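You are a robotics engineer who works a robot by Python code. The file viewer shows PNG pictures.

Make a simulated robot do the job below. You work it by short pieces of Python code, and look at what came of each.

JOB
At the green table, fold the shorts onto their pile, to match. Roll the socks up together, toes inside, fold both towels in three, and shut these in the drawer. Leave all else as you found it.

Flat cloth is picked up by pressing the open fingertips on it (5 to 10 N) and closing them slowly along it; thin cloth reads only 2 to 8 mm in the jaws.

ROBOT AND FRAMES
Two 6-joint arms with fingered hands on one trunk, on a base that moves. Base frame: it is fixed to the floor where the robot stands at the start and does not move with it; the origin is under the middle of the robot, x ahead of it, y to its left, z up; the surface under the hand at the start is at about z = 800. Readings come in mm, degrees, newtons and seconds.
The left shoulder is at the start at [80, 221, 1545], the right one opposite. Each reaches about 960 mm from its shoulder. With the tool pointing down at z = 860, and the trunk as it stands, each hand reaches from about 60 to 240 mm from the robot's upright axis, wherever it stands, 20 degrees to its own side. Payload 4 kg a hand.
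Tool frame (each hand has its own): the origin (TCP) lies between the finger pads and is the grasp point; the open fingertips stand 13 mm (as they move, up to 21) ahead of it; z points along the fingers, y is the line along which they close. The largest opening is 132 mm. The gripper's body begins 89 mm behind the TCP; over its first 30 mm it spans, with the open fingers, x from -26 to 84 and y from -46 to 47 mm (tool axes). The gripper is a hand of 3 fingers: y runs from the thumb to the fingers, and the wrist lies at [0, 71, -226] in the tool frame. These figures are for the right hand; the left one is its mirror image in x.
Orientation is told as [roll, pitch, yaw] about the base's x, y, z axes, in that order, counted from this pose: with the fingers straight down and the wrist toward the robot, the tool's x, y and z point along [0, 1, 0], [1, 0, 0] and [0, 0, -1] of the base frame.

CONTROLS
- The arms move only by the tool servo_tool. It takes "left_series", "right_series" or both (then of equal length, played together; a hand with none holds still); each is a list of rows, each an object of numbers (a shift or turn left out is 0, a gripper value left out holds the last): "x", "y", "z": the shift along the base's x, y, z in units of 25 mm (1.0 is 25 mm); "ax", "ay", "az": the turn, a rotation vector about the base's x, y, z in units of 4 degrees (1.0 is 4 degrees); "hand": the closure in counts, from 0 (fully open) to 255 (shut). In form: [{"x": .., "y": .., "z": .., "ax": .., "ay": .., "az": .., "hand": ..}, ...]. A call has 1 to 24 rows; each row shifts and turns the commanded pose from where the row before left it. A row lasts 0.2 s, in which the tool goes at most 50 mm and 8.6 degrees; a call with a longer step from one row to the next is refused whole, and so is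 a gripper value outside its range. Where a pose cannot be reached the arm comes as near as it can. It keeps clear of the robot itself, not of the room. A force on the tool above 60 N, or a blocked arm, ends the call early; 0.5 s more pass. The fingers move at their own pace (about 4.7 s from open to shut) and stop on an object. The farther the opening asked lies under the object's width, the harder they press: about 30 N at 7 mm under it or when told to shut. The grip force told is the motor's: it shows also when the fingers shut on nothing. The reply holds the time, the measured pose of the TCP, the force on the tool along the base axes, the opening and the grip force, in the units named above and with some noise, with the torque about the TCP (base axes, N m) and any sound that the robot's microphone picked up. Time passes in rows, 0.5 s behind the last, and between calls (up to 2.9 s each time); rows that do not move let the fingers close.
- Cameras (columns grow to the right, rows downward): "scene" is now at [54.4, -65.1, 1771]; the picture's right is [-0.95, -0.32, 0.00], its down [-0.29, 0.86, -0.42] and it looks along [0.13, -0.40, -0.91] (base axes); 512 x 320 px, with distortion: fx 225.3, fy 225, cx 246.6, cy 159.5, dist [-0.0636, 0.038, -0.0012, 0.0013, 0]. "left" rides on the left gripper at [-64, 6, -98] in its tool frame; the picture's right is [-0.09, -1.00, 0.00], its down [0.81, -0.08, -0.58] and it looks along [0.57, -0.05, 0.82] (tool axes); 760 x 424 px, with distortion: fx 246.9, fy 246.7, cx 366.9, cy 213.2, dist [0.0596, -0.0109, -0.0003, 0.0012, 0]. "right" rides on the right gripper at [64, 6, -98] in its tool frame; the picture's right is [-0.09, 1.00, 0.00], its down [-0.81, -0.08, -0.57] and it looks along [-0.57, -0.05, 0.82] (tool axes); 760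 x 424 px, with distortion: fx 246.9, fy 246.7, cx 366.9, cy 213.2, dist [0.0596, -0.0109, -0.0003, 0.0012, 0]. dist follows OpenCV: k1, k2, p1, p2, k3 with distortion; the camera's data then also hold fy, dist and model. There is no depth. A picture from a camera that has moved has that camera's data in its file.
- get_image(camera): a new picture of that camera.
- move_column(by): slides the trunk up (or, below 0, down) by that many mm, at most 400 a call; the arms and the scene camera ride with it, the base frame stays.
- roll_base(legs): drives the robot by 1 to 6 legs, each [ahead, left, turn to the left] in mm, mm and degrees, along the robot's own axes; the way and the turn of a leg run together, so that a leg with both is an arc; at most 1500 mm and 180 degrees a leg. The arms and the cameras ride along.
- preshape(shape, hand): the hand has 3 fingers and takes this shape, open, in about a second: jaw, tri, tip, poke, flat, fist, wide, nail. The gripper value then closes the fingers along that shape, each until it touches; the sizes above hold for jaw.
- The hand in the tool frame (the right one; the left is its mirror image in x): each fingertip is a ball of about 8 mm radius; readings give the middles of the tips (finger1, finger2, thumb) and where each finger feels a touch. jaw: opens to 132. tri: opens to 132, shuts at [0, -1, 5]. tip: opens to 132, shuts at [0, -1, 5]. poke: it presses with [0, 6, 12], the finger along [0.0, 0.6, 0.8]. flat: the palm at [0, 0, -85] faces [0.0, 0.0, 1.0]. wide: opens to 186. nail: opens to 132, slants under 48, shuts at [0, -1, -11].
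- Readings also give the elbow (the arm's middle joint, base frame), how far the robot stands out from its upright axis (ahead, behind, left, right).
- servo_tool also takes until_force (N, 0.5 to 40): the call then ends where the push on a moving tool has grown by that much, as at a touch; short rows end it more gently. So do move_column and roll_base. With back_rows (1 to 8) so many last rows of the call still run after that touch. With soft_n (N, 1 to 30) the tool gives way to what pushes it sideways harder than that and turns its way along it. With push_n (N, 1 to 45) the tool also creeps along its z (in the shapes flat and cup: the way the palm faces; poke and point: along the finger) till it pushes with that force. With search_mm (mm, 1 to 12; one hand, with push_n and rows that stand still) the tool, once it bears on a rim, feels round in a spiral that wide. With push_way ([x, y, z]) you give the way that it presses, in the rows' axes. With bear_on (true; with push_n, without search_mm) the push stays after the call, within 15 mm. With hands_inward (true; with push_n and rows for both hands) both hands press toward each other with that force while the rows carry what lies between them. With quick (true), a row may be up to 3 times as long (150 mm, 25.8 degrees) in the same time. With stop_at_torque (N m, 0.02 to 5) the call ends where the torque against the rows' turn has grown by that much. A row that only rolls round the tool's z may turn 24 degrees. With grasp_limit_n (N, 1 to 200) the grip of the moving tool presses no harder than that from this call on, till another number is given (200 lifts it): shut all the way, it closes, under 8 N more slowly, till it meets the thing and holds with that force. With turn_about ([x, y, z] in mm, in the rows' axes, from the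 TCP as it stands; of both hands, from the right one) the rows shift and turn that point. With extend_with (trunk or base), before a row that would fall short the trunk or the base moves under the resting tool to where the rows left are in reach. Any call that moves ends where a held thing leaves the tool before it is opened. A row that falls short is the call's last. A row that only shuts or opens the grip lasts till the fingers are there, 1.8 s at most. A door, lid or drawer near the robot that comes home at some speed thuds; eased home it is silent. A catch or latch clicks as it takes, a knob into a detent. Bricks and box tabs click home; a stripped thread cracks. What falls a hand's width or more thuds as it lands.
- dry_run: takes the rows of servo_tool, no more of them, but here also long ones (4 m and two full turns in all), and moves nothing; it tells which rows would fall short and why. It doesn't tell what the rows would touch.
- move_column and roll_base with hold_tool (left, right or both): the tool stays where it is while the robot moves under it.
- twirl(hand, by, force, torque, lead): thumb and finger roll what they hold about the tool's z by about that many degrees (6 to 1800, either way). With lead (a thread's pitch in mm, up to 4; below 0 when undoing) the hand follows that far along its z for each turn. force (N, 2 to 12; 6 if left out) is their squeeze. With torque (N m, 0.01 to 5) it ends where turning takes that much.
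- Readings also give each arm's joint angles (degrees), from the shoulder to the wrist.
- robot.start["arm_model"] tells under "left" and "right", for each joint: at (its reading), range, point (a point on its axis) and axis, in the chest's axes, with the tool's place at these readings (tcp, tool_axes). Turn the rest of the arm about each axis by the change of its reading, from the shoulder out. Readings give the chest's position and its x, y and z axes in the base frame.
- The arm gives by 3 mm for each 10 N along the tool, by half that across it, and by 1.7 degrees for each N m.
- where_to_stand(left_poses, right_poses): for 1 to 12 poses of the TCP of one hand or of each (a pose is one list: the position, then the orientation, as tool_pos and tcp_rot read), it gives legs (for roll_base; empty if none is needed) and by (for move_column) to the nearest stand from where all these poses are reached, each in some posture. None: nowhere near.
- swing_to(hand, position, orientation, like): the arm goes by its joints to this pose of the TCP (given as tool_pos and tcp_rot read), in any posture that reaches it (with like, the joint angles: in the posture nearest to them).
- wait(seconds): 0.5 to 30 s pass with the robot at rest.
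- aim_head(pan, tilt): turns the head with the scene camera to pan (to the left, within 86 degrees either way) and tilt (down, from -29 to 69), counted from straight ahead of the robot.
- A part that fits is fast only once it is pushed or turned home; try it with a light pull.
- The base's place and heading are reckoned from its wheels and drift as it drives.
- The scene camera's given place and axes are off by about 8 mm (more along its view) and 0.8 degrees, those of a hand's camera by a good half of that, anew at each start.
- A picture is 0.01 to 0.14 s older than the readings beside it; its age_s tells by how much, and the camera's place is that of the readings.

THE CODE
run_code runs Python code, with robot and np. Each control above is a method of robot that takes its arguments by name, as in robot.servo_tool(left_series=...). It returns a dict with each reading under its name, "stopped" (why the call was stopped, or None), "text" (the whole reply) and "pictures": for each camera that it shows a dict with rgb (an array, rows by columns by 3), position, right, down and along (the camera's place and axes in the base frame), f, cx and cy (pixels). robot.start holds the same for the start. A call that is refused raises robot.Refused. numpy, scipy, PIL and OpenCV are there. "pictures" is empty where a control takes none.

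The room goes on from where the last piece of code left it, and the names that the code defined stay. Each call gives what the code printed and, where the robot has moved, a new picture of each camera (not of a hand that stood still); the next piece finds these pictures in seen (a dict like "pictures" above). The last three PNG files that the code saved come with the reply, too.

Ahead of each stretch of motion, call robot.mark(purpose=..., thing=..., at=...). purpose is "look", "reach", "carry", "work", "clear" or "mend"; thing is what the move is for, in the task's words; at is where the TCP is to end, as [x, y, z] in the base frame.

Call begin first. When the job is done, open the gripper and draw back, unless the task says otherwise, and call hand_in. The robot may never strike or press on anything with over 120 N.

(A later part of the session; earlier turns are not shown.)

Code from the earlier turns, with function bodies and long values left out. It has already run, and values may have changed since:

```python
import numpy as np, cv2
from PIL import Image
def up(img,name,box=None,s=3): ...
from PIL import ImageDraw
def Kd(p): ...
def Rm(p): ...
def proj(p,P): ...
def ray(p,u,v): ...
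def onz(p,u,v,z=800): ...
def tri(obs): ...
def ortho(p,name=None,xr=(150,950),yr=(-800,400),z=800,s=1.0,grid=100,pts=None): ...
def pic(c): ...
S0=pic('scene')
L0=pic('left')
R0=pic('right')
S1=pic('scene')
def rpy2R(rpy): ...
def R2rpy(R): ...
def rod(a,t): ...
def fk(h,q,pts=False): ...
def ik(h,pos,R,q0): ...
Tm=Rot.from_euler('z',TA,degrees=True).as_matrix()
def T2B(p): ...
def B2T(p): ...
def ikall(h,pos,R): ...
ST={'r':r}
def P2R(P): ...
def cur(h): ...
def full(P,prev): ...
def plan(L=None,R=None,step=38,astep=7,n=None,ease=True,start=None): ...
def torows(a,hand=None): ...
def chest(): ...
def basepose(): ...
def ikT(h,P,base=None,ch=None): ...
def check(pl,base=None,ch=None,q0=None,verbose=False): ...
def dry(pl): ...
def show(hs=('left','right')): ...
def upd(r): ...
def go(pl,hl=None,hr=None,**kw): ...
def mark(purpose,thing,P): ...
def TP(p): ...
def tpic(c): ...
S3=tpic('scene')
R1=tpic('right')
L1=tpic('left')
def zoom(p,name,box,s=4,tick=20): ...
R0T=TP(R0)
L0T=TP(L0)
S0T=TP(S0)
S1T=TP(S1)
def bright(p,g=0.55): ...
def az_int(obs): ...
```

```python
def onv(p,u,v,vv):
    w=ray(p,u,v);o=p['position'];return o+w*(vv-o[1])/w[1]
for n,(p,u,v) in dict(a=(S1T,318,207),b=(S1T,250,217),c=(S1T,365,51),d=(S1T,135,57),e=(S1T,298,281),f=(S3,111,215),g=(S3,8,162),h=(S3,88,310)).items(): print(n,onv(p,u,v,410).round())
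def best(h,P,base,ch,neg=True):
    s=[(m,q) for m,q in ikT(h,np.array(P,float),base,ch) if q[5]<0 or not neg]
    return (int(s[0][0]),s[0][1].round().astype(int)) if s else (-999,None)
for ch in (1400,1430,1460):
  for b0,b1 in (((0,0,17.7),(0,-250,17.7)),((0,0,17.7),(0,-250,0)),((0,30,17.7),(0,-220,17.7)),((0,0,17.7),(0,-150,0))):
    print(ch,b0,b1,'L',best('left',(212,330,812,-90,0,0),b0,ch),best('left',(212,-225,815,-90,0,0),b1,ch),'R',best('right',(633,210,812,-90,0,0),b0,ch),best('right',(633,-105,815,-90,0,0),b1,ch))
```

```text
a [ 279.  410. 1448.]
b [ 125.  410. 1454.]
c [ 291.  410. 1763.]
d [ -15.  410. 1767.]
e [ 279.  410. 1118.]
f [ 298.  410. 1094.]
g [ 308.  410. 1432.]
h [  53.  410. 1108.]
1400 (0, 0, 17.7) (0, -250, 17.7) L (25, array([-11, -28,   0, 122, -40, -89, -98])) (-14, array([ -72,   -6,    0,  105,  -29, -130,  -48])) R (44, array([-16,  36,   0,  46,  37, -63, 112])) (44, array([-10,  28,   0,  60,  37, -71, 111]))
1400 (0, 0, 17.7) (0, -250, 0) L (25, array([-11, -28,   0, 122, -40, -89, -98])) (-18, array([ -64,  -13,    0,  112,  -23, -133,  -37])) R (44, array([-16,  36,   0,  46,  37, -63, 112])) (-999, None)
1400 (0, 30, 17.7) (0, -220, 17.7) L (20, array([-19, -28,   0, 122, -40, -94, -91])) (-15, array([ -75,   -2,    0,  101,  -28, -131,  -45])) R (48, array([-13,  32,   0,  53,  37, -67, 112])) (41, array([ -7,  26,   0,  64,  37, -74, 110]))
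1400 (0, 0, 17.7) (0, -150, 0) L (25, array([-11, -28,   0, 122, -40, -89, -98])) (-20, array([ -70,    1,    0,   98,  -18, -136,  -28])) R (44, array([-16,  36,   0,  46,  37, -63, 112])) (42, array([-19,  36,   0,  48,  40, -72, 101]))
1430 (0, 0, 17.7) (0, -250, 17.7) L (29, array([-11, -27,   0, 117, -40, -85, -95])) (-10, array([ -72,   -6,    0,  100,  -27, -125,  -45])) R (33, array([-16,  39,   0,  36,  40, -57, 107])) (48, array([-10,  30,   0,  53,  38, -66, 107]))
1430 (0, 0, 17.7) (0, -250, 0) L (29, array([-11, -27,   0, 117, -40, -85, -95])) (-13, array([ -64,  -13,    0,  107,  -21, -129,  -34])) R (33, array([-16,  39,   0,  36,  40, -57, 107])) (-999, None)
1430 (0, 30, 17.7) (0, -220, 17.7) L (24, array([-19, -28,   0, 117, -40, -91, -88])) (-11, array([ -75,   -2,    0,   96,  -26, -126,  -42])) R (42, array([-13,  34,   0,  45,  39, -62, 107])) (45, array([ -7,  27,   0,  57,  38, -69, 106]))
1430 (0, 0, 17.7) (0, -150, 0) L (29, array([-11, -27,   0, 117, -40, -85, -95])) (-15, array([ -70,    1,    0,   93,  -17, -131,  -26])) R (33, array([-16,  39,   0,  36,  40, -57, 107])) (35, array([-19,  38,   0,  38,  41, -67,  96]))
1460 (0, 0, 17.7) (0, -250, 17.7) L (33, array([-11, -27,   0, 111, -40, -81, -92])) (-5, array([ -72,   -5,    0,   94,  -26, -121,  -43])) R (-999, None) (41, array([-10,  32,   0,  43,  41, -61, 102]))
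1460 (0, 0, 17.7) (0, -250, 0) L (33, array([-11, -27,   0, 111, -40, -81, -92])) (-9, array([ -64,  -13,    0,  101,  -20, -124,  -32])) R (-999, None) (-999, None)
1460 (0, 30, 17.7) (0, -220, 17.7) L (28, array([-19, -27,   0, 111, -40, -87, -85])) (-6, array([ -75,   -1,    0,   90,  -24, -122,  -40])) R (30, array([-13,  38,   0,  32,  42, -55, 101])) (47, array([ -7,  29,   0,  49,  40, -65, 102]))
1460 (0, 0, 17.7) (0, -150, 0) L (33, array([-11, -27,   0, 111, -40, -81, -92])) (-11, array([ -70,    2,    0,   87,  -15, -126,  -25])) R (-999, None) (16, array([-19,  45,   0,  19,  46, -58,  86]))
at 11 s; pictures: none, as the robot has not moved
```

```python
def virt(P,base,ch):
    # pose P as it would look from a robot at base/ch, expressed for the robot as it stands
    b=basepose();c=ST['r']['chest position'][2];dth=b[2]-base[2];Rz=rod([0,0,1],np.radians(dth))[:2,:2]
    xy=b[:2]+Rz@(np.array(P[:2])-np.array(base[:2]));t=Rz@np.array(P[4:6])
    return np.r_[xy,P[2]+c-ch,P[3]+dth,t]
def drypath(L=None,R=None):
    kw={}
    for h,w in (('left',L),('right',R)):
        if w is not None: kw[h+'_series']=torows(np.array([cur(h)]+[np.array(x,float) for x in w]))
    print(robot.dry_run(**kw)['text'])
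plA=plan(L=[(310,235,925,10,24,0),(280,270,945,-50,16,0),(212,328,965,-90,0,0)],R=[(520,-100,985,-55,22,5),(590,70,980,-80,10,5),(633,208,965,-90,0,0)])
q=check(plA);dry(plA)
b0=(0,0,17.7);b1=(-30,-250,17.7);ch=1430
Ls=[((212,328,812,-90,0,0),b0),((215,270,900,-90,8,0),b0),((225,170,930,-95,15,-5),b0),((195,-80,930,-95,15,-5),b1),((205,-170,890,-95,15,-5),b1),((212,-225,820,-95,15,0),b1)]
Rs=[((633,208,812,-90,0,0),b0),((636,195,860,-90,0,0),b0),((646,170,890,-90,5,0),b0),((616,-80,890,-90,5,0),b1),((625,-95,860,-90,0,0),b1),((633,-108,820,-90,0,0),b1)]
for (P,b),(Q,_) in zip(Ls,Rs): print(best('left',P,b,ch),best('right',Q,b,ch))
drypath(L=list(plA['left'][3::3])+[virt(P,b,ch) for P,b in Ls],R=list(plA['right'][3::3])+[virt(P,b,ch) for P,b in Rs]);print(len(plA['left'][3::3]))
```

```text
left margins [11, 11, 10, 9, 8, 7, 7, 6, 6, 5, 5, 4, 4, 3, 3, 3, 3, 4, 5, 7, 9, 11, 13, 16, 20, 22, 23] end q [-12. -27.   0. 123. -40. -90. -98.]
right margins [0, 0, 1, 1, 2, 3, 4, 6, 7, 9, 11, 14, 16, 19, 21, 24, 27, 29, 32, 34, 36, 38, 41, 43, 46, 48, 46] end q [-15.  36.   0.  48.  37. -64. 113.]
every row is in reach
left fingertips at the last pose, as now bent (base frame): [[277.0, 208.0, 959.0], [300.0, 201.0, 959.0], [316.0, 291.0, 961.0]]
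right fingertips at the last pose, as now bent (base frame): [[664.0, -43.0, 960.0], [641.0, -36.0, 960.0], [680.0, 47.0, 961.0]]
(29, array([-12, -27,   0, 117, -40, -85, -94])) (34, array([-16,  39,   0,  37,  40, -57, 107]))
(13, array([ -30,  -32,    0,  134,  -42, -100,  -84])) (47, array([-15,  34,   0,  53,  36, -68, 114]))
(2, array([ -56,  -29,    0,  137,  -41, -112,  -66])) (43, array([-13,  29,   0,  66,  33, -72, 115]))
(2, array([ -56,  -29,    0,  137,  -41, -112,  -66])) (43, array([-13,  29,   0,  66,  33, -72, 115]))
(-3, array([ -70,  -18,    0,  123,  -39, -119,  -52])) (44, array([-10,  33,   0,  55,  37, -71, 111]))
(-2, array([ -77,   -8,    0,  102,  -38, -118,  -41])) (41, array([ -9,  36,   0,  43,  40, -65, 103]))
left hand would fall short: row 13, 14 (row 13: joint 5 at its end (1 is at the shoulder); short by 61.0 mm and 0.0 degrees; no clear posture reaches the last pose from here; it does with the base -71.0 mm ahead and 71.0 to the left; it does with the tool turned by [-6.0, -14.0, 0.0] degrees about the base axes; with extend_with the robot looks for a place from which the rows are in reach)
left fingertips at the last pose, as now bent (base frame): [[209.0, -88.0, 925.0], [230.0, -97.0, 931.0], [254.0, -9.0, 932.0]]
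right fingertips at the last pose, as now bent (base frame): [[670.0, -115.0, 930.0], [647.0, -108.0, 930.0], [687.0, -25.0, 930.0]]
8
at 11 s; pictures: scene
```

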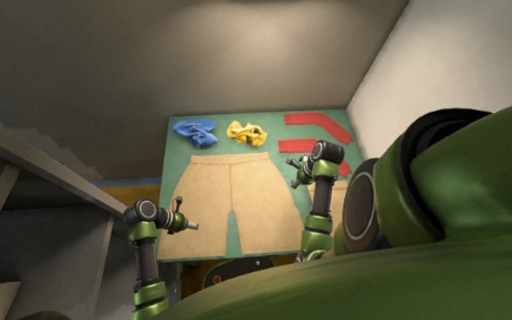

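```python
for ch,b1,yw,tu in ((1445,(-40,-280,17.7),-100,15),(1445,(-40,-280,17.7),-105,10),(1445,(-20,-280,12),-100,15),(1445,(-60,-270,17.7),-100,15)):
    Ls=[((212,328,812,-90,0,0),b0),((215,270,900,-90,8,0),b0),((225,190,920,-95,15,0),b0),((205,-170,880,yw,tu+3,0),b1),((212,-225,820,yw,tu,0),b1)]
    Rs=[((633,208,812,-90,0,0),b0),((636,195,860,-90,0,0),b0),((646,170,890,-90,5,0),b0),((625,-95,860,-90,0,0),b1),((633,-108,820,-90,0,0),b1)]
    print(ch,b1,yw,tu,[(best('left',P,b,ch)[0],best('right',Q,b,ch)[0]) for (P,b),(Q,_) in zip(Ls,Rs)])
    drypath(L=list(plA['left'][3::3])+[virt(P,b,ch) for P,b in Ls],R=list(plA['right'][3::3])+[virt(P,b,ch) for P,b in Rs])
```

```text
1445 (-40, -280, 17.7) -100 15 [(31, 26), (15, 47), (5, 45), (2, 37), (4, -999)]
every row is in reach
left fingertips at the last pose, as now bent (base frame): [[225.0, -60.0, 909.0], [245.0, -71.0, 915.0], [276.0, 15.0, 918.0]]
right fingertips at the last pose, as now bent (base frame): [[689.0, -90.0, 915.0], [666.0, -82.0, 915.0], [705.0, 1.0, 915.0]]
1445 (-40, -280, 17.7) -105 10 [(31, 26), (15, 47), (5, 45), (3, 37), (5, -999)]
every row is in reach
left fingertips at the last pose, as now bent (base frame): [[221.0, -57.0, 910.0], [241.0, -70.0, 914.0], [279.0, 13.0, 918.0]]
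right fingertips at the last pose, as now bent (base frame): [[689.0, -90.0, 915.0], [666.0, -82.0, 915.0], [705.0, 1.0, 915.0]]
1445 (-20, -280, 12) -100 15 [(31, 26), (15, 47), (5, 45), (-2, 34), (0, -999)]
left hand would fall short: row 12, 13 (row 12: joint 5 at its end (1 is at the shoulder); short by 20.0 mm and 1.0 degrees; another posture of the arm reaches the last pose; with extend_with the robot looks for a place from which the rows are in reach)
right hand would fall short: row 13 (row 13: the arm is stretched; short by 6.0 mm and 0.0 degrees; the last pose is in reach with the trunk moved by -150.0 mm; with extend_with the robot looks for a place from which the rows are in reach)
left fingertips at the last pose, as now bent (base frame): [[210.0, -33.0, 909.0], [231.0, -42.0, 915.0], [254.0, 47.0, 918.0]]
right fingertips at the last pose, as now bent (base frame): [[675.0, -16.0, 915.0], [651.0, -11.0, 915.0], [682.0, 75.0, 915.0]]
1445 (-60, -270, 17.7) -100 15 [(31, 26), (15, 47), (5, 45), (3, 29), (5, -999)]
right hand would fall short: row 13 (row 13: the arm is stretched; short by 17.0 mm and 0.0 degrees; the last pose is in reach with the trunk moved by -150.0 mm; with extend_with the robot looks for a place from which the rows are in reach)
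left fingertips at the last pose, as now bent (base frame): [[241.0, -76.0, 909.0], [261.0, -87.0, 915.0], [292.0, 0.0, 918.0]]
right fingertips at the last pose, as now bent (base frame): [[705.0, -105.0, 915.0], [682.0, -98.0, 915.0], [721.0, -15.0, 915.0]]
at 11 s; pictures: scene
```

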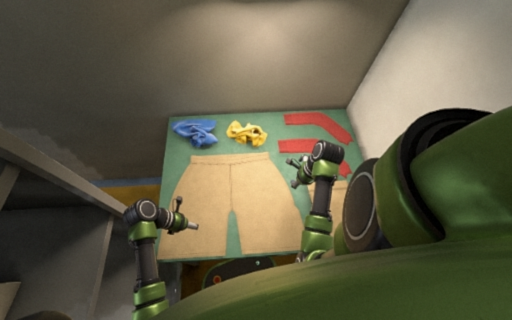

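```python
mark("reach","shorts",(212,328,865))
go(plA,hl=170,hr=170)
upd(robot.move_column(by=-100))
show();print(ST['r']['left_fingertips'],ST['r']['right_fingertips'])
S4=tpic('scene');R2=tpic('right');L2=tpic('left')
ortho(L2,'o1.png',xr=(130,380),yr=(200,450),s=3.5,grid=25)
ortho(R2,'o2.png',xr=(480,730),yr=(80,330),s=3.5,grid=25)
```

```text
>> left joints allow a turn about the tool's z of: [150.0, -180.0]
  >> right joints allow a turn about the tool's z of: [90.0, -30.0]
  >> left joints allow a turn about the tool's z of: [60.0, -30.0]
  >> right joints allow a turn about the tool's z of: [40.0, -30.0]
left [ 2.117e+02  3.275e+02  8.658e+02 -8.990e+01 -3.000e-01 -3.000e-01] F [ 0.  -0.1 -0.2] w 44.8 g 0.0 q [-12 -28   0 123 -40 -91 -98]
right [ 6.325e+02  2.079e+02  8.652e+02 -8.970e+01 -2.000e-01 -2.000e-01] F [-0.7  0.4  0.3] w 44.2 g 0.1 q [-16  35   0  50  36 -65 113]
t 20.0 base [-1.9 -0.7 17.7] ch 1445.3 stopped None []
[[-12.3, 30.1, 5.2], [13.0, 29.8, 4.7], [-0.1, -30.6, 4.1]] [[11.6, 30.6, 5.5], [-12.5, 29.4, 4.6], [-0.4, -31.3, 4.4]]
at 20 s; pictures: scene, right, left, o1.png, o2.png
```

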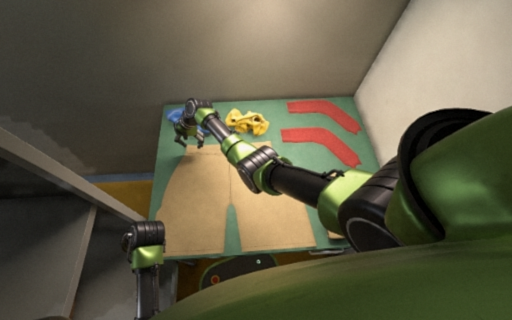

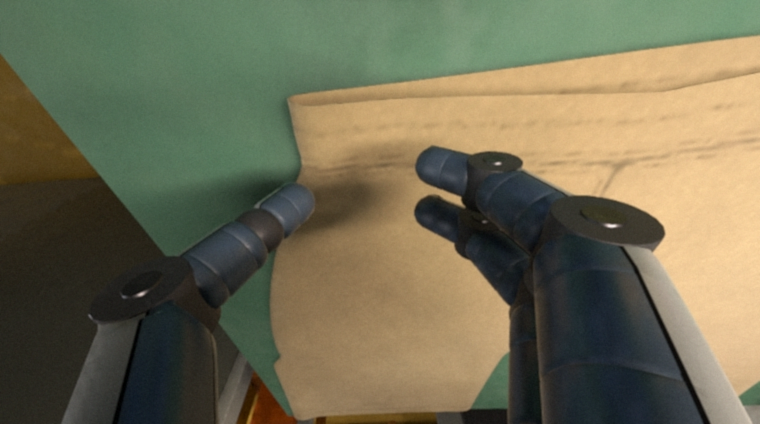

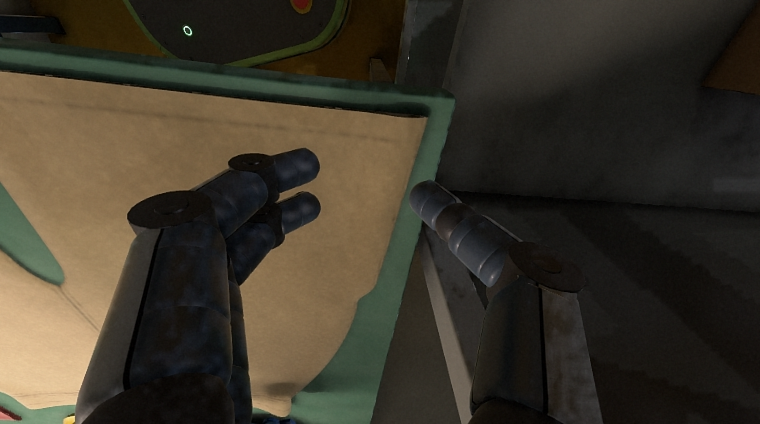

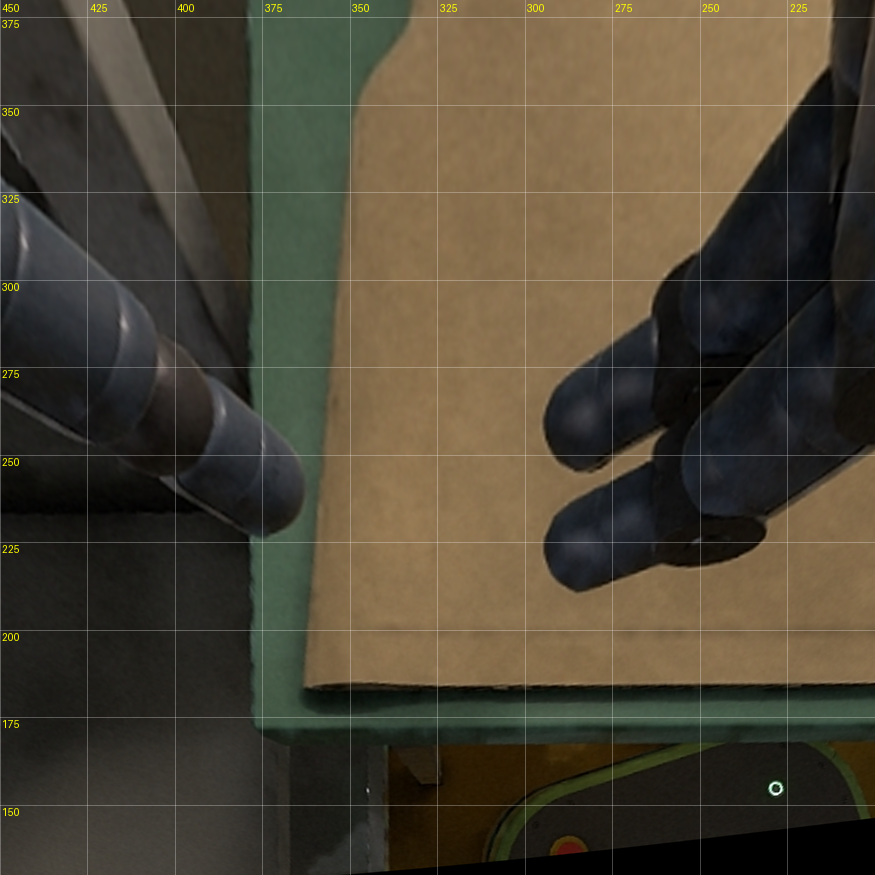

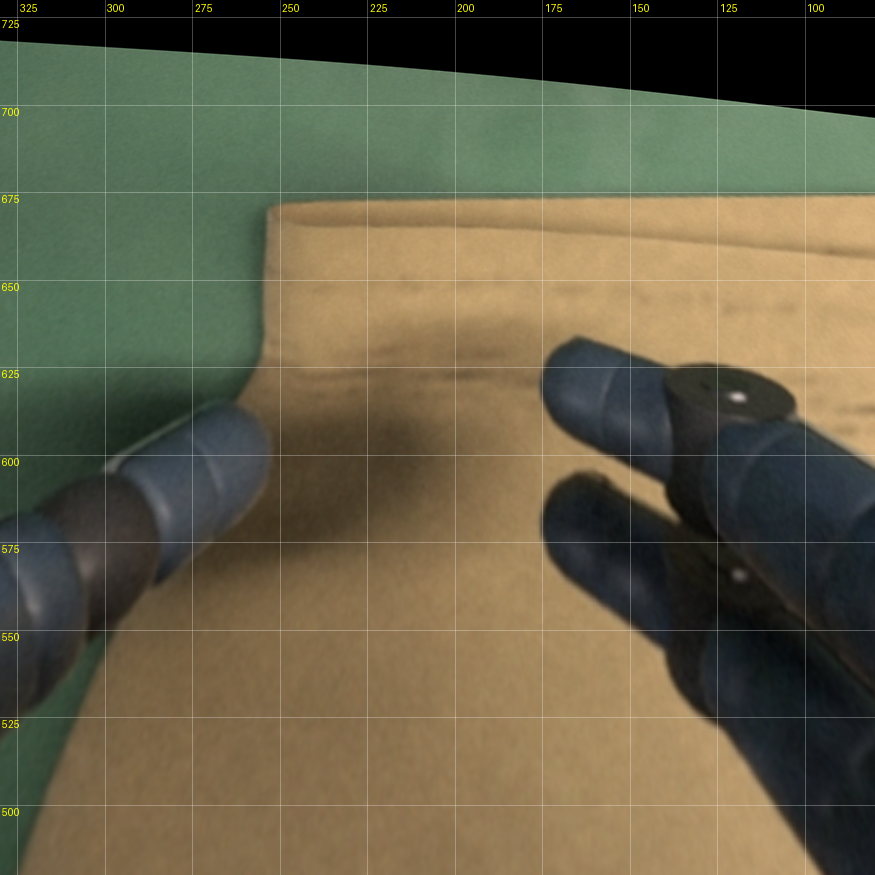

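```python
def tipsT(h,r=None):
    r=r or ST['r'];R=Tm.T@rpy2R(r[h+'_tcp_rot']);return B2T(r[h+'_tool_pos'])+np.array(r[h+'_fingertips'])@R.T
def drawtips(p,h,name,box=(180,110,560,270),s=3.5,g=.6):
    q=bright(p,g);zoom(q,name,box,s);I=Image.open(name);d=ImageDraw.Draw(I)
    for t in tipsT(h):
        w=t-p['position'];w/=np.linalg.norm(w);a=np.cross(w,[0.3,0.2,1]);a/=np.linalg.norm(a);b=np.cross(w,a)
        th=np.linspace(0,2*np.pi,30);uv=proj(p,t+8*(np.outer(np.cos(th),a)+np.outer(np.sin(th),b)))
        d.line([((u-box[0]+.5)*s,(v-box[1]+.5)*s) for u,v in uv],fill=(255,0,255))
    I.save(name)
drawtips(L2,'left','a.png');drawtips(R2,'right','b.png')
zoom(bright(S4),'c.png',(260,200,380,290),8,10)
```

```text
at 20 s; pictures: a.png, b.png, c.png
```

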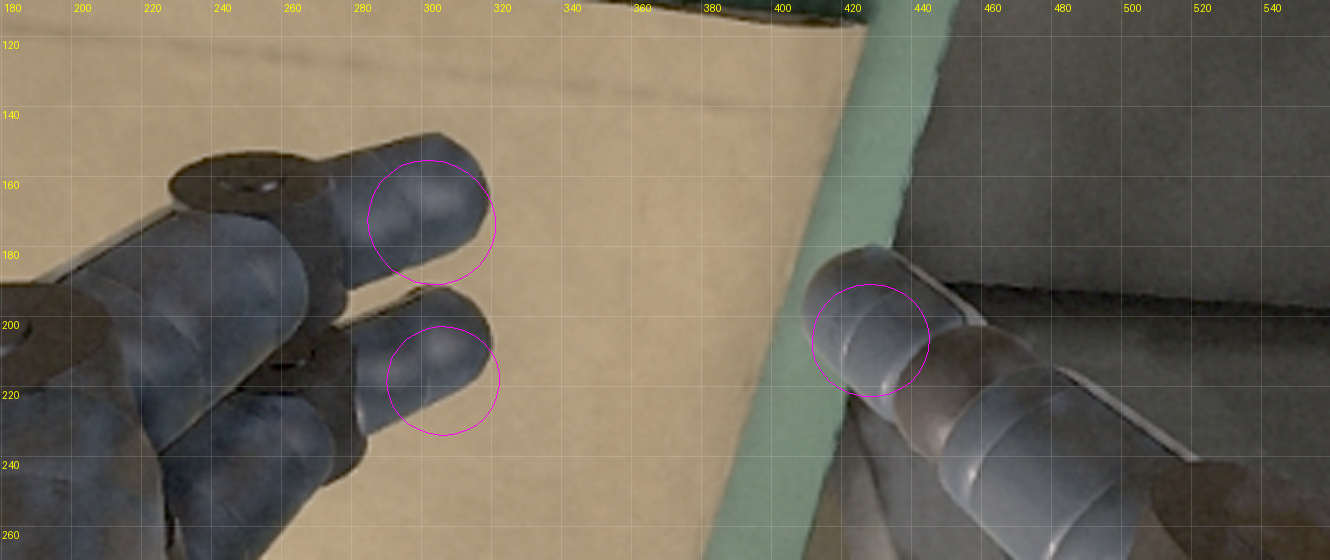

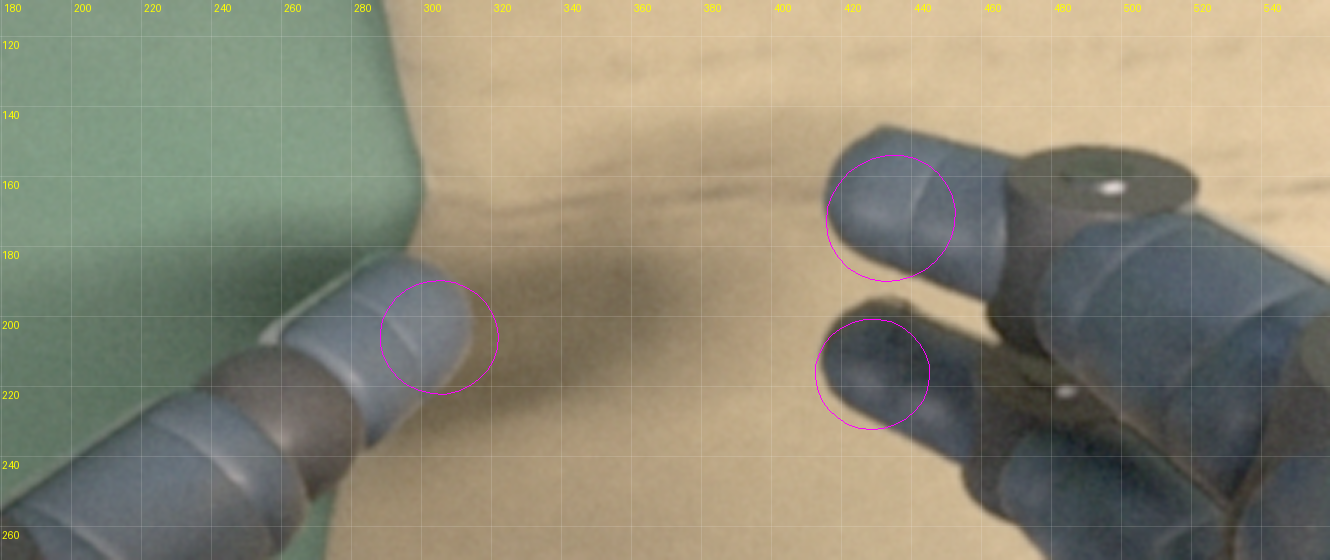

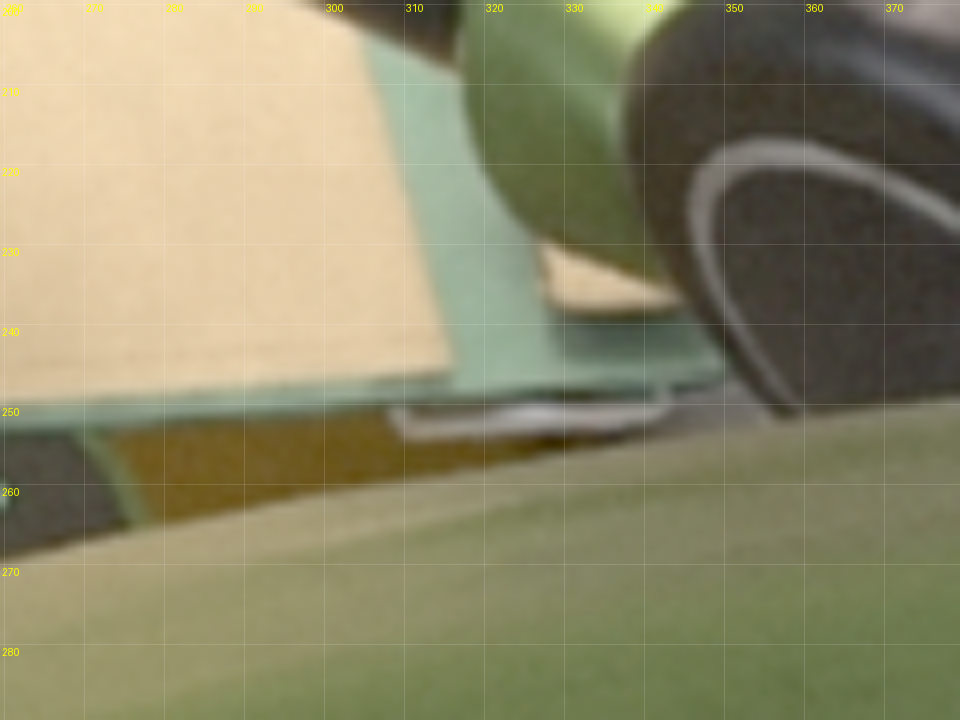

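```python
def rowsT(n,d=(0,0,0),hand=None):
    b=Tm@np.array(d,float)/25/n;out=[]
    for i in range(n):
        row=dict(x=round(float(b[0]),4),y=round(float(b[1]),4),z=round(float(b[2]),4))
        if hand is not None: row['hand']=float(hand if np.isscalar(hand) else round(hand[0]+(hand[1]-hand[0])*(i+1)/n,1))
        out.append(row)
    return out
mark("reach","shorts",(210,329,815))
go(plan(L=[(210,329,822)],R=[(643,221,822)],step=15))
upd(robot.servo_tool(left_series=rowsT(5),right_series=rowsT(5),push_n=7));show()
L3=tpic('left');R3=tpic('right')
zoom(bright(L3),'a.png',(160,80,580,320),2.5);zoom(R3,'b.png',(160,80,580,320),2.5)
```

```text
>> left joints allow a turn about the tool's z of: [60.0, -50.0]
  >> right joints allow a turn about the tool's z of: [40.0, 0.0]
  >> left_mean force: [0.19, 0.31, 0.01]
  >> right_mean force: [0.2, -0.02, 0.22]
  >> right hand out of reach, approached as far as the arm can: row 2 (row 2: the arm is stretched; short by 0.0 mm and 0.0 degrees)
  >> left joints allow a turn about the tool's z of: [60.0, -50.0]
  >> right joints allow a turn about the tool's z of: [40.0, 0.0]
left [ 2.097e+02  3.293e+02  8.169e+02 -9.000e+01 -3.000e-01 -3.000e-01] F [0.4 0.2 1.2] w 44.8 g 0.0 q [-11 -27   0 115 -40 -84 -94]
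right [ 6.433e+02  2.211e+02  8.181e+02 -8.970e+01 -1.000e-01 -1.000e-01] F [0.  0.  0.5] w 44.2 g 0.0 q [-16  50   0  13  45 -49  97]
t 22.5 base [-1.9 -0.7 17.7] ch 1444.1 stopped None []
at 22 s; pictures: scene, right, left, a.png, b.png
```

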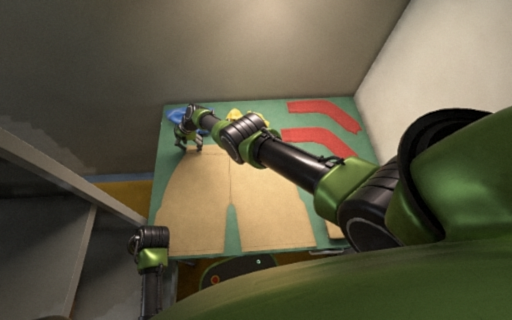

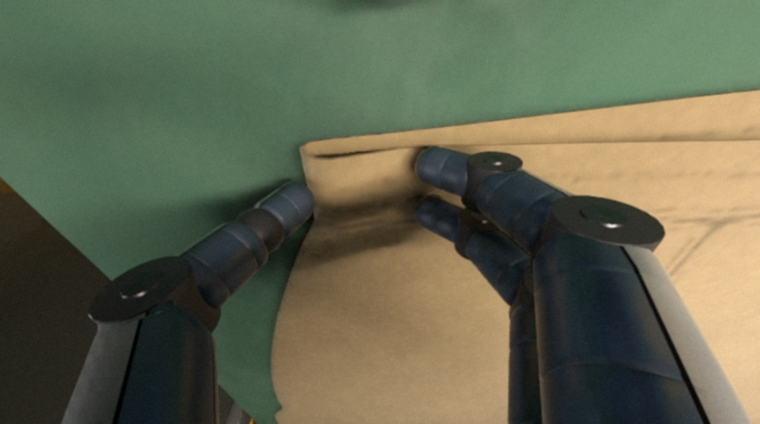

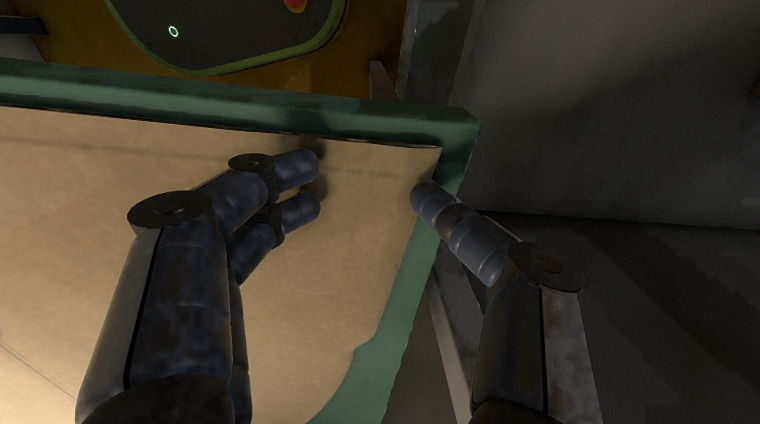

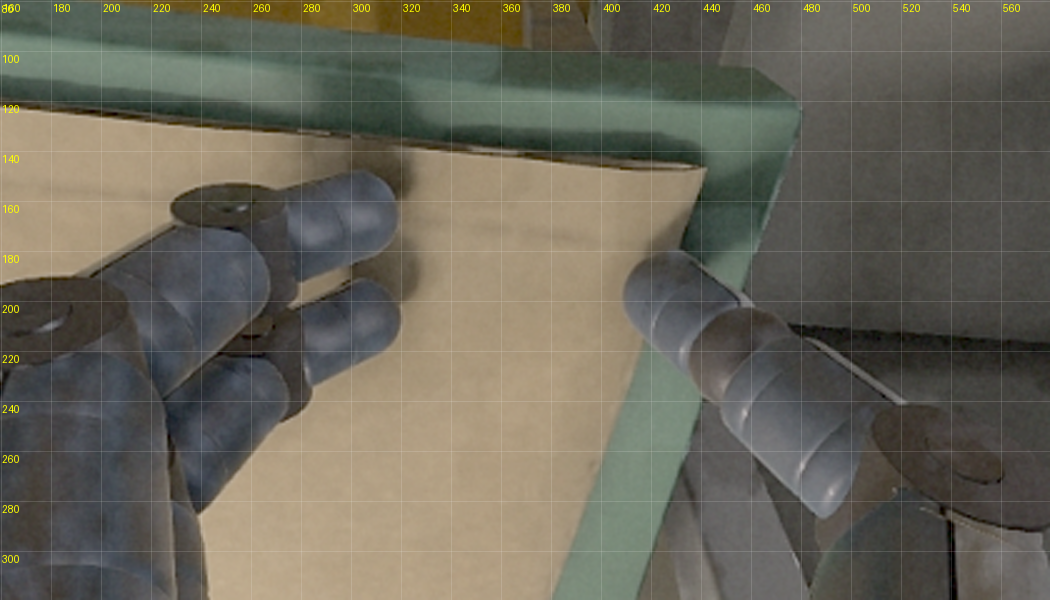

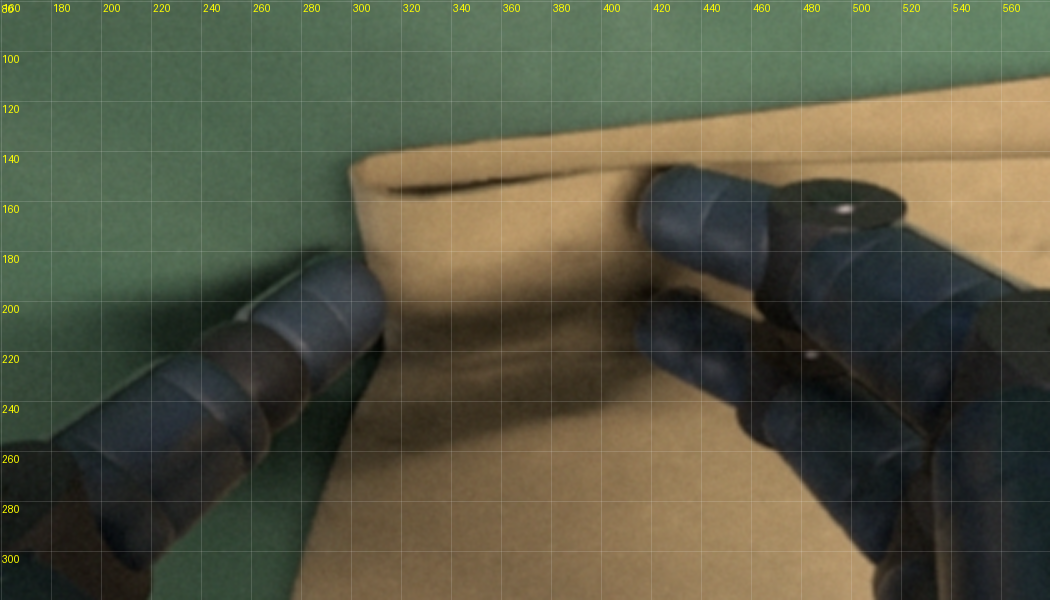

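```python
upd(robot.move_column(by=-15,hold_tool='both'));show()
upd(robot.servo_tool(left_series=rowsT(4),right_series=rowsT(4),push_n=7));show()
upd(robot.servo_tool(left_series=rowsT(10,(0,-20,0),(170,255))+rowsT(3,hand=255),right_series=rowsT(10,(0,-20,0),(170,255))+rowsT(3,hand=255),push_n=7));show()
print(ST['r']['left_fingertips'],ST['r']['right_fingertips'])
L3=tpic('left');R3=tpic('right')
zoom(bright(L3),'a.png',(160,80,580,320),2.5);zoom(R3,'b.png',(160,80,580,320),2.5)
```

```text
left [ 2.093e+02  3.293e+02  8.169e+02 -8.990e+01 -3.000e-01 -4.000e-01] F [1.  0.3 1.8] w 44.2 g 0.1 q [-11 -28   0 118 -40 -86 -96]
right [ 6.434e+02  2.213e+02  8.182e+02 -8.970e+01 -2.000e-01 -1.000e-01] F [-0.7  0.3  0.1] w 44.2 g 0.0 q [-16  44   0  28  41 -55 105]
t 24.1 base [-1.9 -0.7 17.7] ch 1430.6 stopped None []
  >> left_mean force: [0.28, 0.12, 4.02]
  >> right_mean force: [-0.81, 0.01, 4.76]
  >> left joints allow a turn about the tool's z of: [60.0, -40.0]
  >> right joints allow a turn about the tool's z of: [40.0, 0.0]
left [ 2.096e+02  3.290e+02  8.158e+02 -8.990e+01 -3.000e-01 -5.000e-01] F [-0.6  0.1  6.7] w 45.4 g 0.1 q [-11 -27   0 117 -39 -86 -96]
right [ 6.442e+02  2.217e+02  8.158e+02 -8.980e+01 -2.000e-01 -4.000e-01] F [-1.7 -0.2  7.7] w 44.5 g 0.0 q [-16  46   0  23  42 -53 103]
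t 25.2 base [-2.  -0.7 17.7] ch 1430.7 stopped None []
  >> left_mean force: [1.02, 1.36, 6.29]
  >> right_mean force: [-0.04, 2.26, 6.46]
  >> left joints allow a turn about the tool's z of: [60.0, -40.0]
  >> right joints allow a turn about the tool's z of: [40.0, -10.0]
left [ 2.102e+02  3.097e+02  8.127e+02 -9.000e+01 -2.000e-01 -2.000e-01] F [1.  1.3 6. ] w 12.2 g 30.4 q [-17 -28   0 117 -40 -89 -91]
right [ 6.441e+02  2.028e+02  8.132e+02 -8.970e+01 -1.000e-01 -0.000e+00] F [-1.4  1.7  7.2] w 13.1 g 30.1 q [-14  41   0  33  41 -57 104]
t 28.2 base [-1.9 -0.7 17.7] ch 1430.6 stopped None []
[[-12.9, 7.5, 1.9], [11.8, 6.9, 1.7], [0.4, -6.4, 0.1]] [[11.7, 7.8, 2.0], [-11.9, 8.0, 1.4], [0.1, -8.4, 0.3]]
at 28 s; pictures: scene, right, left, a.png, b.png
```

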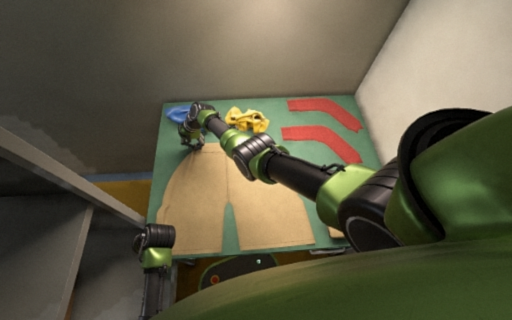

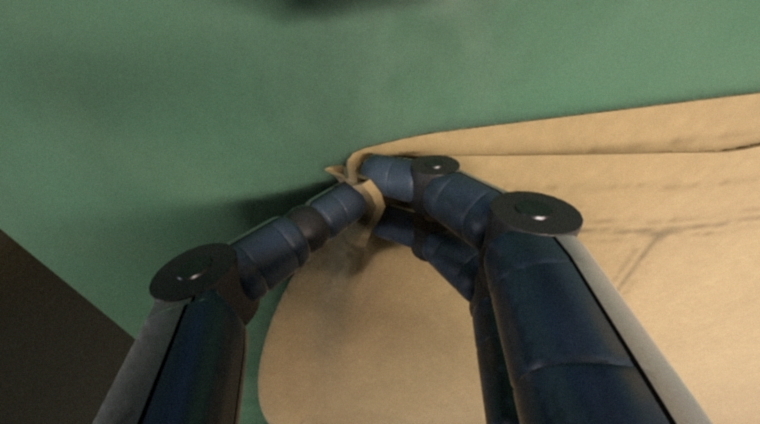

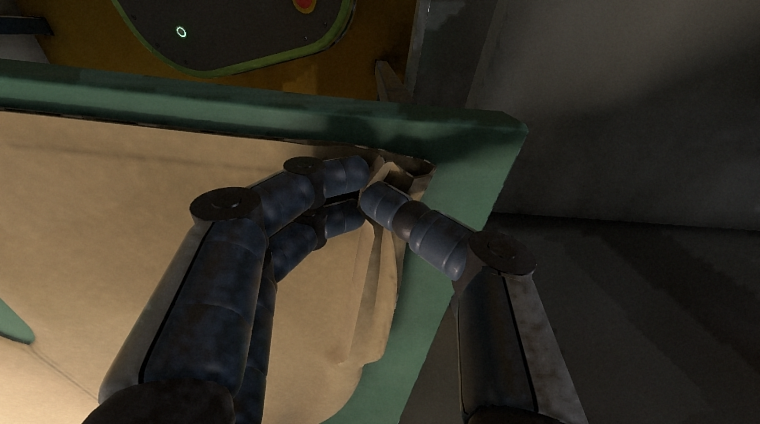

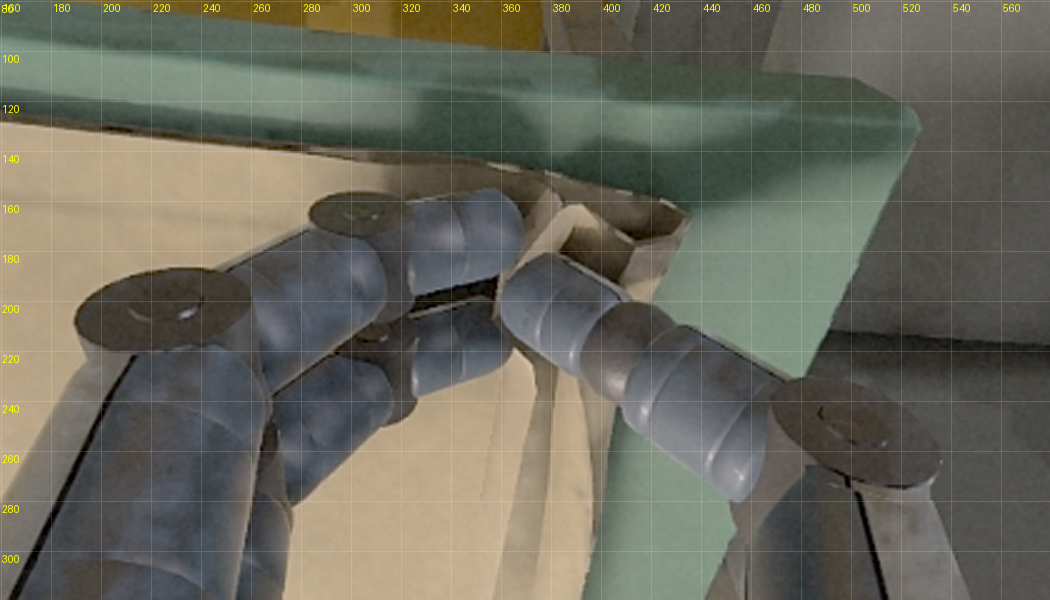

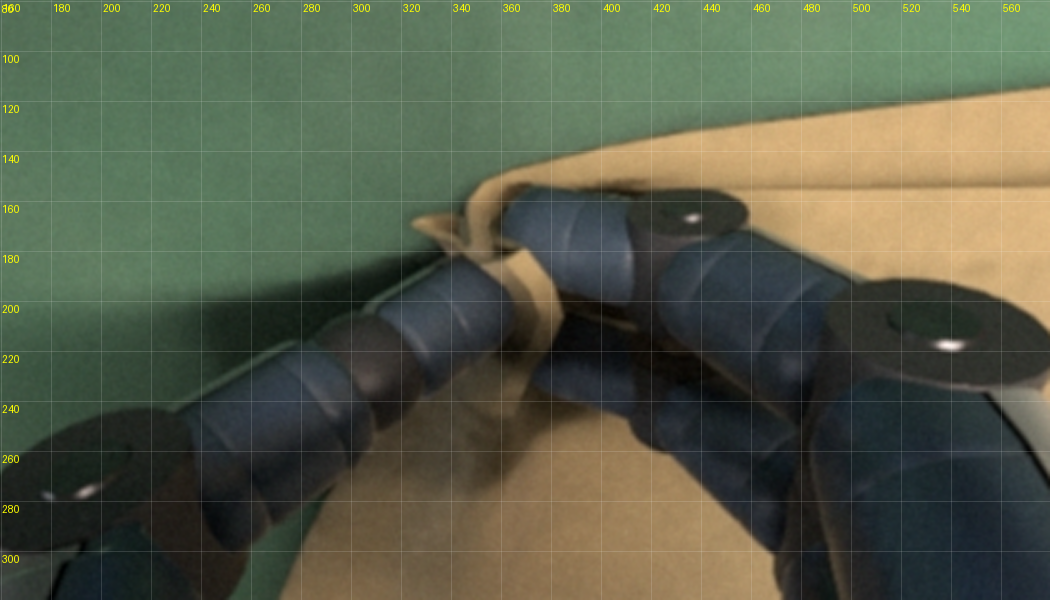

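```python
ch=1430
for b1,yw,tu in (((-17,-281,23),-100,15),((-30,-281,23),-100,15),((-30,-281,23),-105,12)):
    Ls=[((215,270,890,-90,8,0),b0),((230,200,915,-100,16,0),b0),((205,-160,880,yw,tu+3,0),b1),((210,-215,820,yw,tu,0),b1)]
    Rs=[((648,195,850,-90,0,0),b0),((662,172,875,-92,0,0),b0),((640,-75,850,-90,0,0),b1),((644,-90,820,-90,0,0),b1)]
    print(ch,b1,yw,tu,[(best('left',P,b,ch)[0],best('right',Q,b,ch)[0]) for (P,b),(Q,_) in zip(Ls,Rs)])
    drypath(L=[virt(P,b,ch) for P,b in Ls],R=[virt(P,b,ch) for P,b in Rs])
```

```text
1430 (-17, -281, 23) -100 15 [(15, 44), (9, 45), (2, 47), (2, 41)]
every row is in reach
left fingertips at the last pose, as now bent (base frame): [[219.0, -29.0, 813.0], [239.0, -40.0, 819.0], [236.0, -24.0, 818.0]]
right fingertips at the last pose, as now bent (base frame): [[688.0, -98.0, 815.0], [666.0, -89.0, 815.0], [683.0, -79.0, 817.0]]
1430 (-30, -281, 23) -100 15 [(15, 44), (9, 45), (3, 42), (4, 34)]
every row is in reach
left fingertips at the last pose, as now bent (base frame): [[231.0, -34.0, 813.0], [251.0, -46.0, 819.0], [247.0, -29.0, 818.0]]
right fingertips at the last pose, as now bent (base frame): [[700.0, -104.0, 815.0], [678.0, -94.0, 815.0], [695.0, -84.0, 817.0]]
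1430 (-30, -281, 23) -105 12 [(15, 44), (9, 45), (5, 42), (5, 34)]
every row is in reach
left fingertips at the last pose, as now bent (base frame): [[231.0, -32.0, 813.0], [250.0, -46.0, 818.0], [248.0, -29.0, 818.0]]
right fingertips at the last pose, as now bent (base frame): [[700.0, -104.0, 815.0], [678.0, -94.0, 815.0], [695.0, -84.0, 817.0]]
at 28 s; pictures: scene
```

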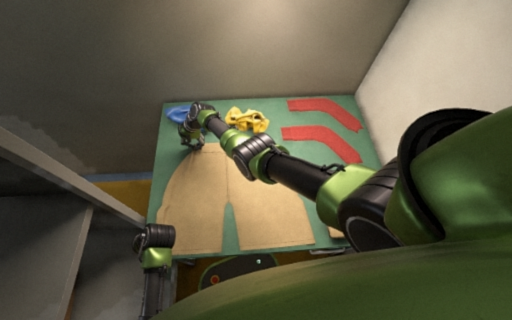

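```python
mark("work","shorts",(210,-210,820))
pl=plan(L=[(213,295,860,-90,3,0),(222,250,905,-93,10,0),(232,190,925,-100,16,0)],R=[(646,198,835),(654,185,862),(664,168,880,-93)],step=25)
check(pl);go(pl);show()
S5=tpic('scene');ortho(S5,'o1.png',xr=(100,950),yr=(-700,450),s=1.0)
```

```text
left margins [25, 24, 22, 19, 17, 14, 12, 9, 7, 6] end q [ -55.  -29.    0.  134.  -47. -108.  -71.]
right margins [28, 31, 35, 39, 42, 45, 46, 45, 45, 45] end q [-11.  35.   0.  54.  36. -70. 115.]
  >> left joints allow a turn about the tool's z of: [80.0, -10.0]
  >> right joints allow a turn about the tool's z of: [40.0, -40.0]
left [ 2.318e+02  1.897e+02  9.221e+02 -9.970e+01  1.590e+01  1.000e-01] F [ 0.3 -0.  -0.3] w 9.3 g 30.3 q [ -56  -30    0  134  -47 -108  -70]
right [ 6.634e+02  1.657e+02  8.761e+02 -9.310e+01 -2.000e-01 -1.000e-01] F [-1.3 -0.3  0. ] w 12.8 g 29.4 q [-11  34   0  55  36 -70 115]
t 30.6 base [-1.9 -0.7 17.7] ch 1430.5 stopped None []
at 31 s; pictures: scene, right, left, o1.png
```

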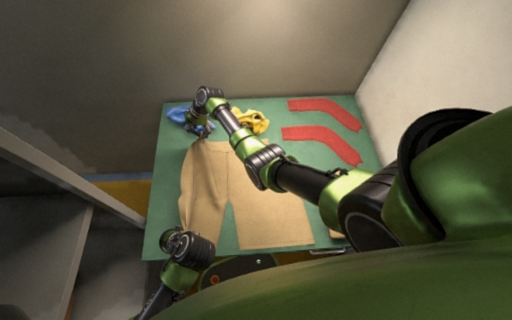

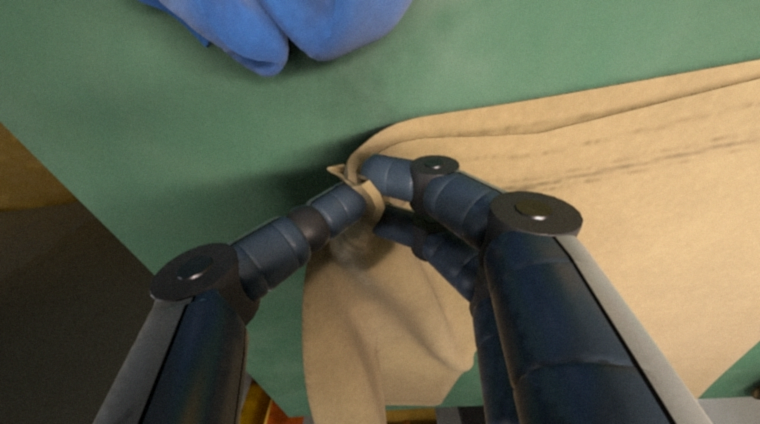

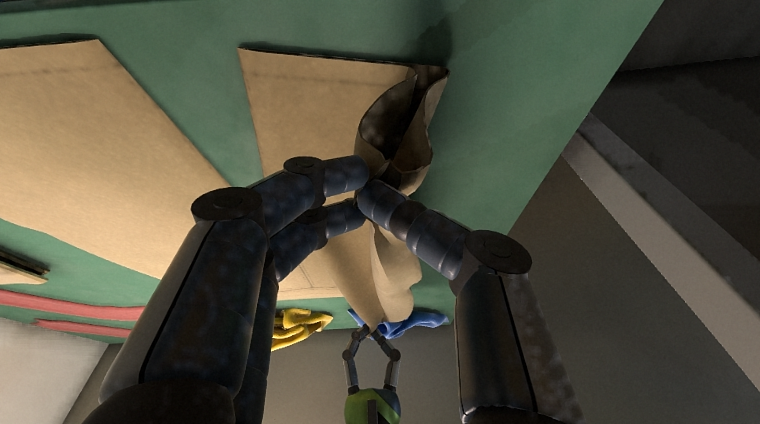

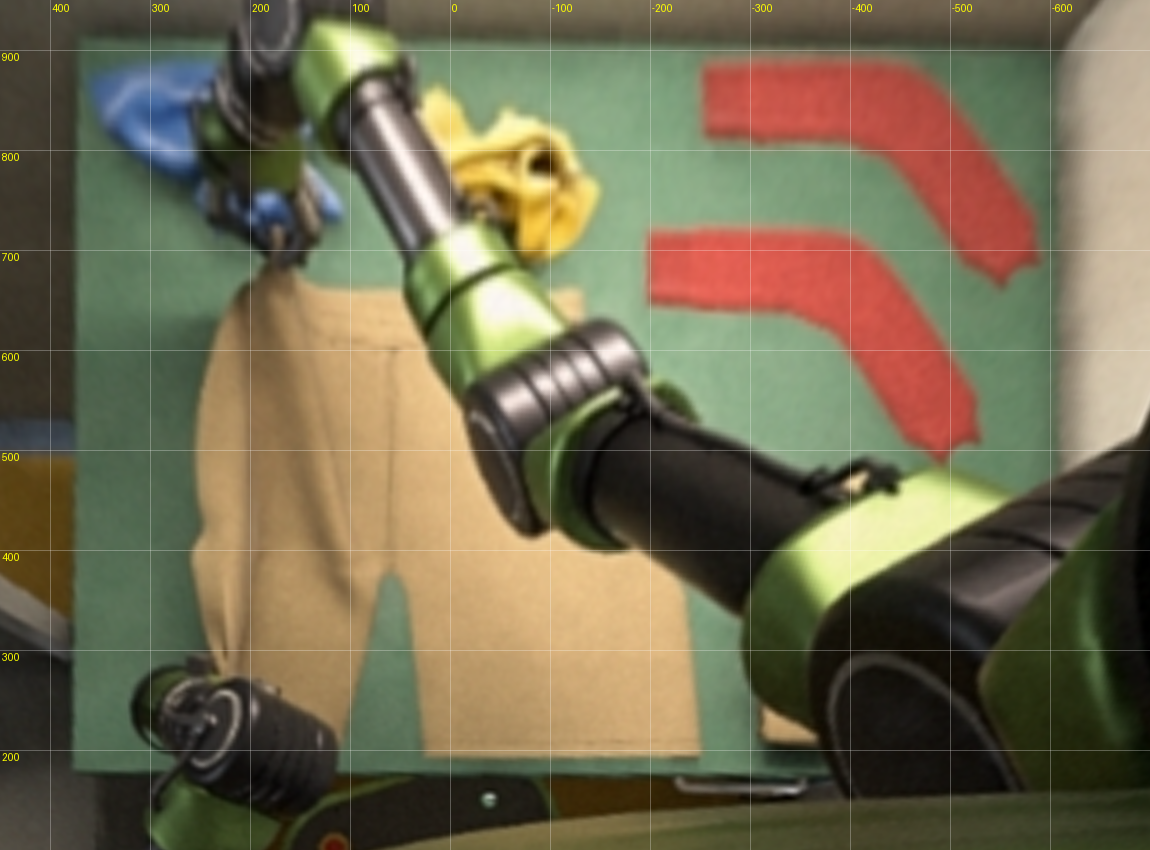

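```python
def leg_to(u,v,hd):
    b=basepose();d=np.array([u,v])-b[:2];dt=hd-b[2];m=np.radians(b[2]+dt/2)
    k=1 if abs(dt)<1e-3 else np.radians(dt/2)/np.sin(np.radians(dt/2))
    return [round(float(k*(np.cos(m)*d[0]+np.sin(m)*d[1])),1),round(float(k*(-np.sin(m)*d[0]+np.cos(m)*d[1])),1),round(float(dt),1)]
lg=leg_to(-25,-275,23);print(lg)
upd(robot.roll_base(legs=[lg]));show()
S6=tpic('scene');ortho(S6,'o1.png',xr=(100,950),yr=(-700,450),s=1.0)
R4=tpic('right');L4=tpic('left')
ortho(L4,'o2.png',xr=(130,530),yr=(-350,200),s=2,grid=50)
ortho(R4,'o3.png',xr=(400,750),yr=(-300,200),s=2,grid=50)
```

```text
[-117.1, -249.2, 5.3]
left [193.1 -61.5 921.9 -93.9  15.8   1.4] F [-0.  -0.5  0. ] w 9.3 g 30.3 q [ -56  -30    0  134  -47 -108  -70]
right [ 6.245e+02 -4.130e+01  8.760e+02 -8.730e+01 -2.000e-01 -2.000e-01] F [-0.4  0.3 -0.3] w 12.8 g 30.5 q [-11  35   0  55  36 -70 115]
t 33.9 base [ -19.4 -273.6   23.6] ch 1430.5 stopped None []
at 34 s; pictures: scene, right, left, o1.png, o2.png, o3.png
```

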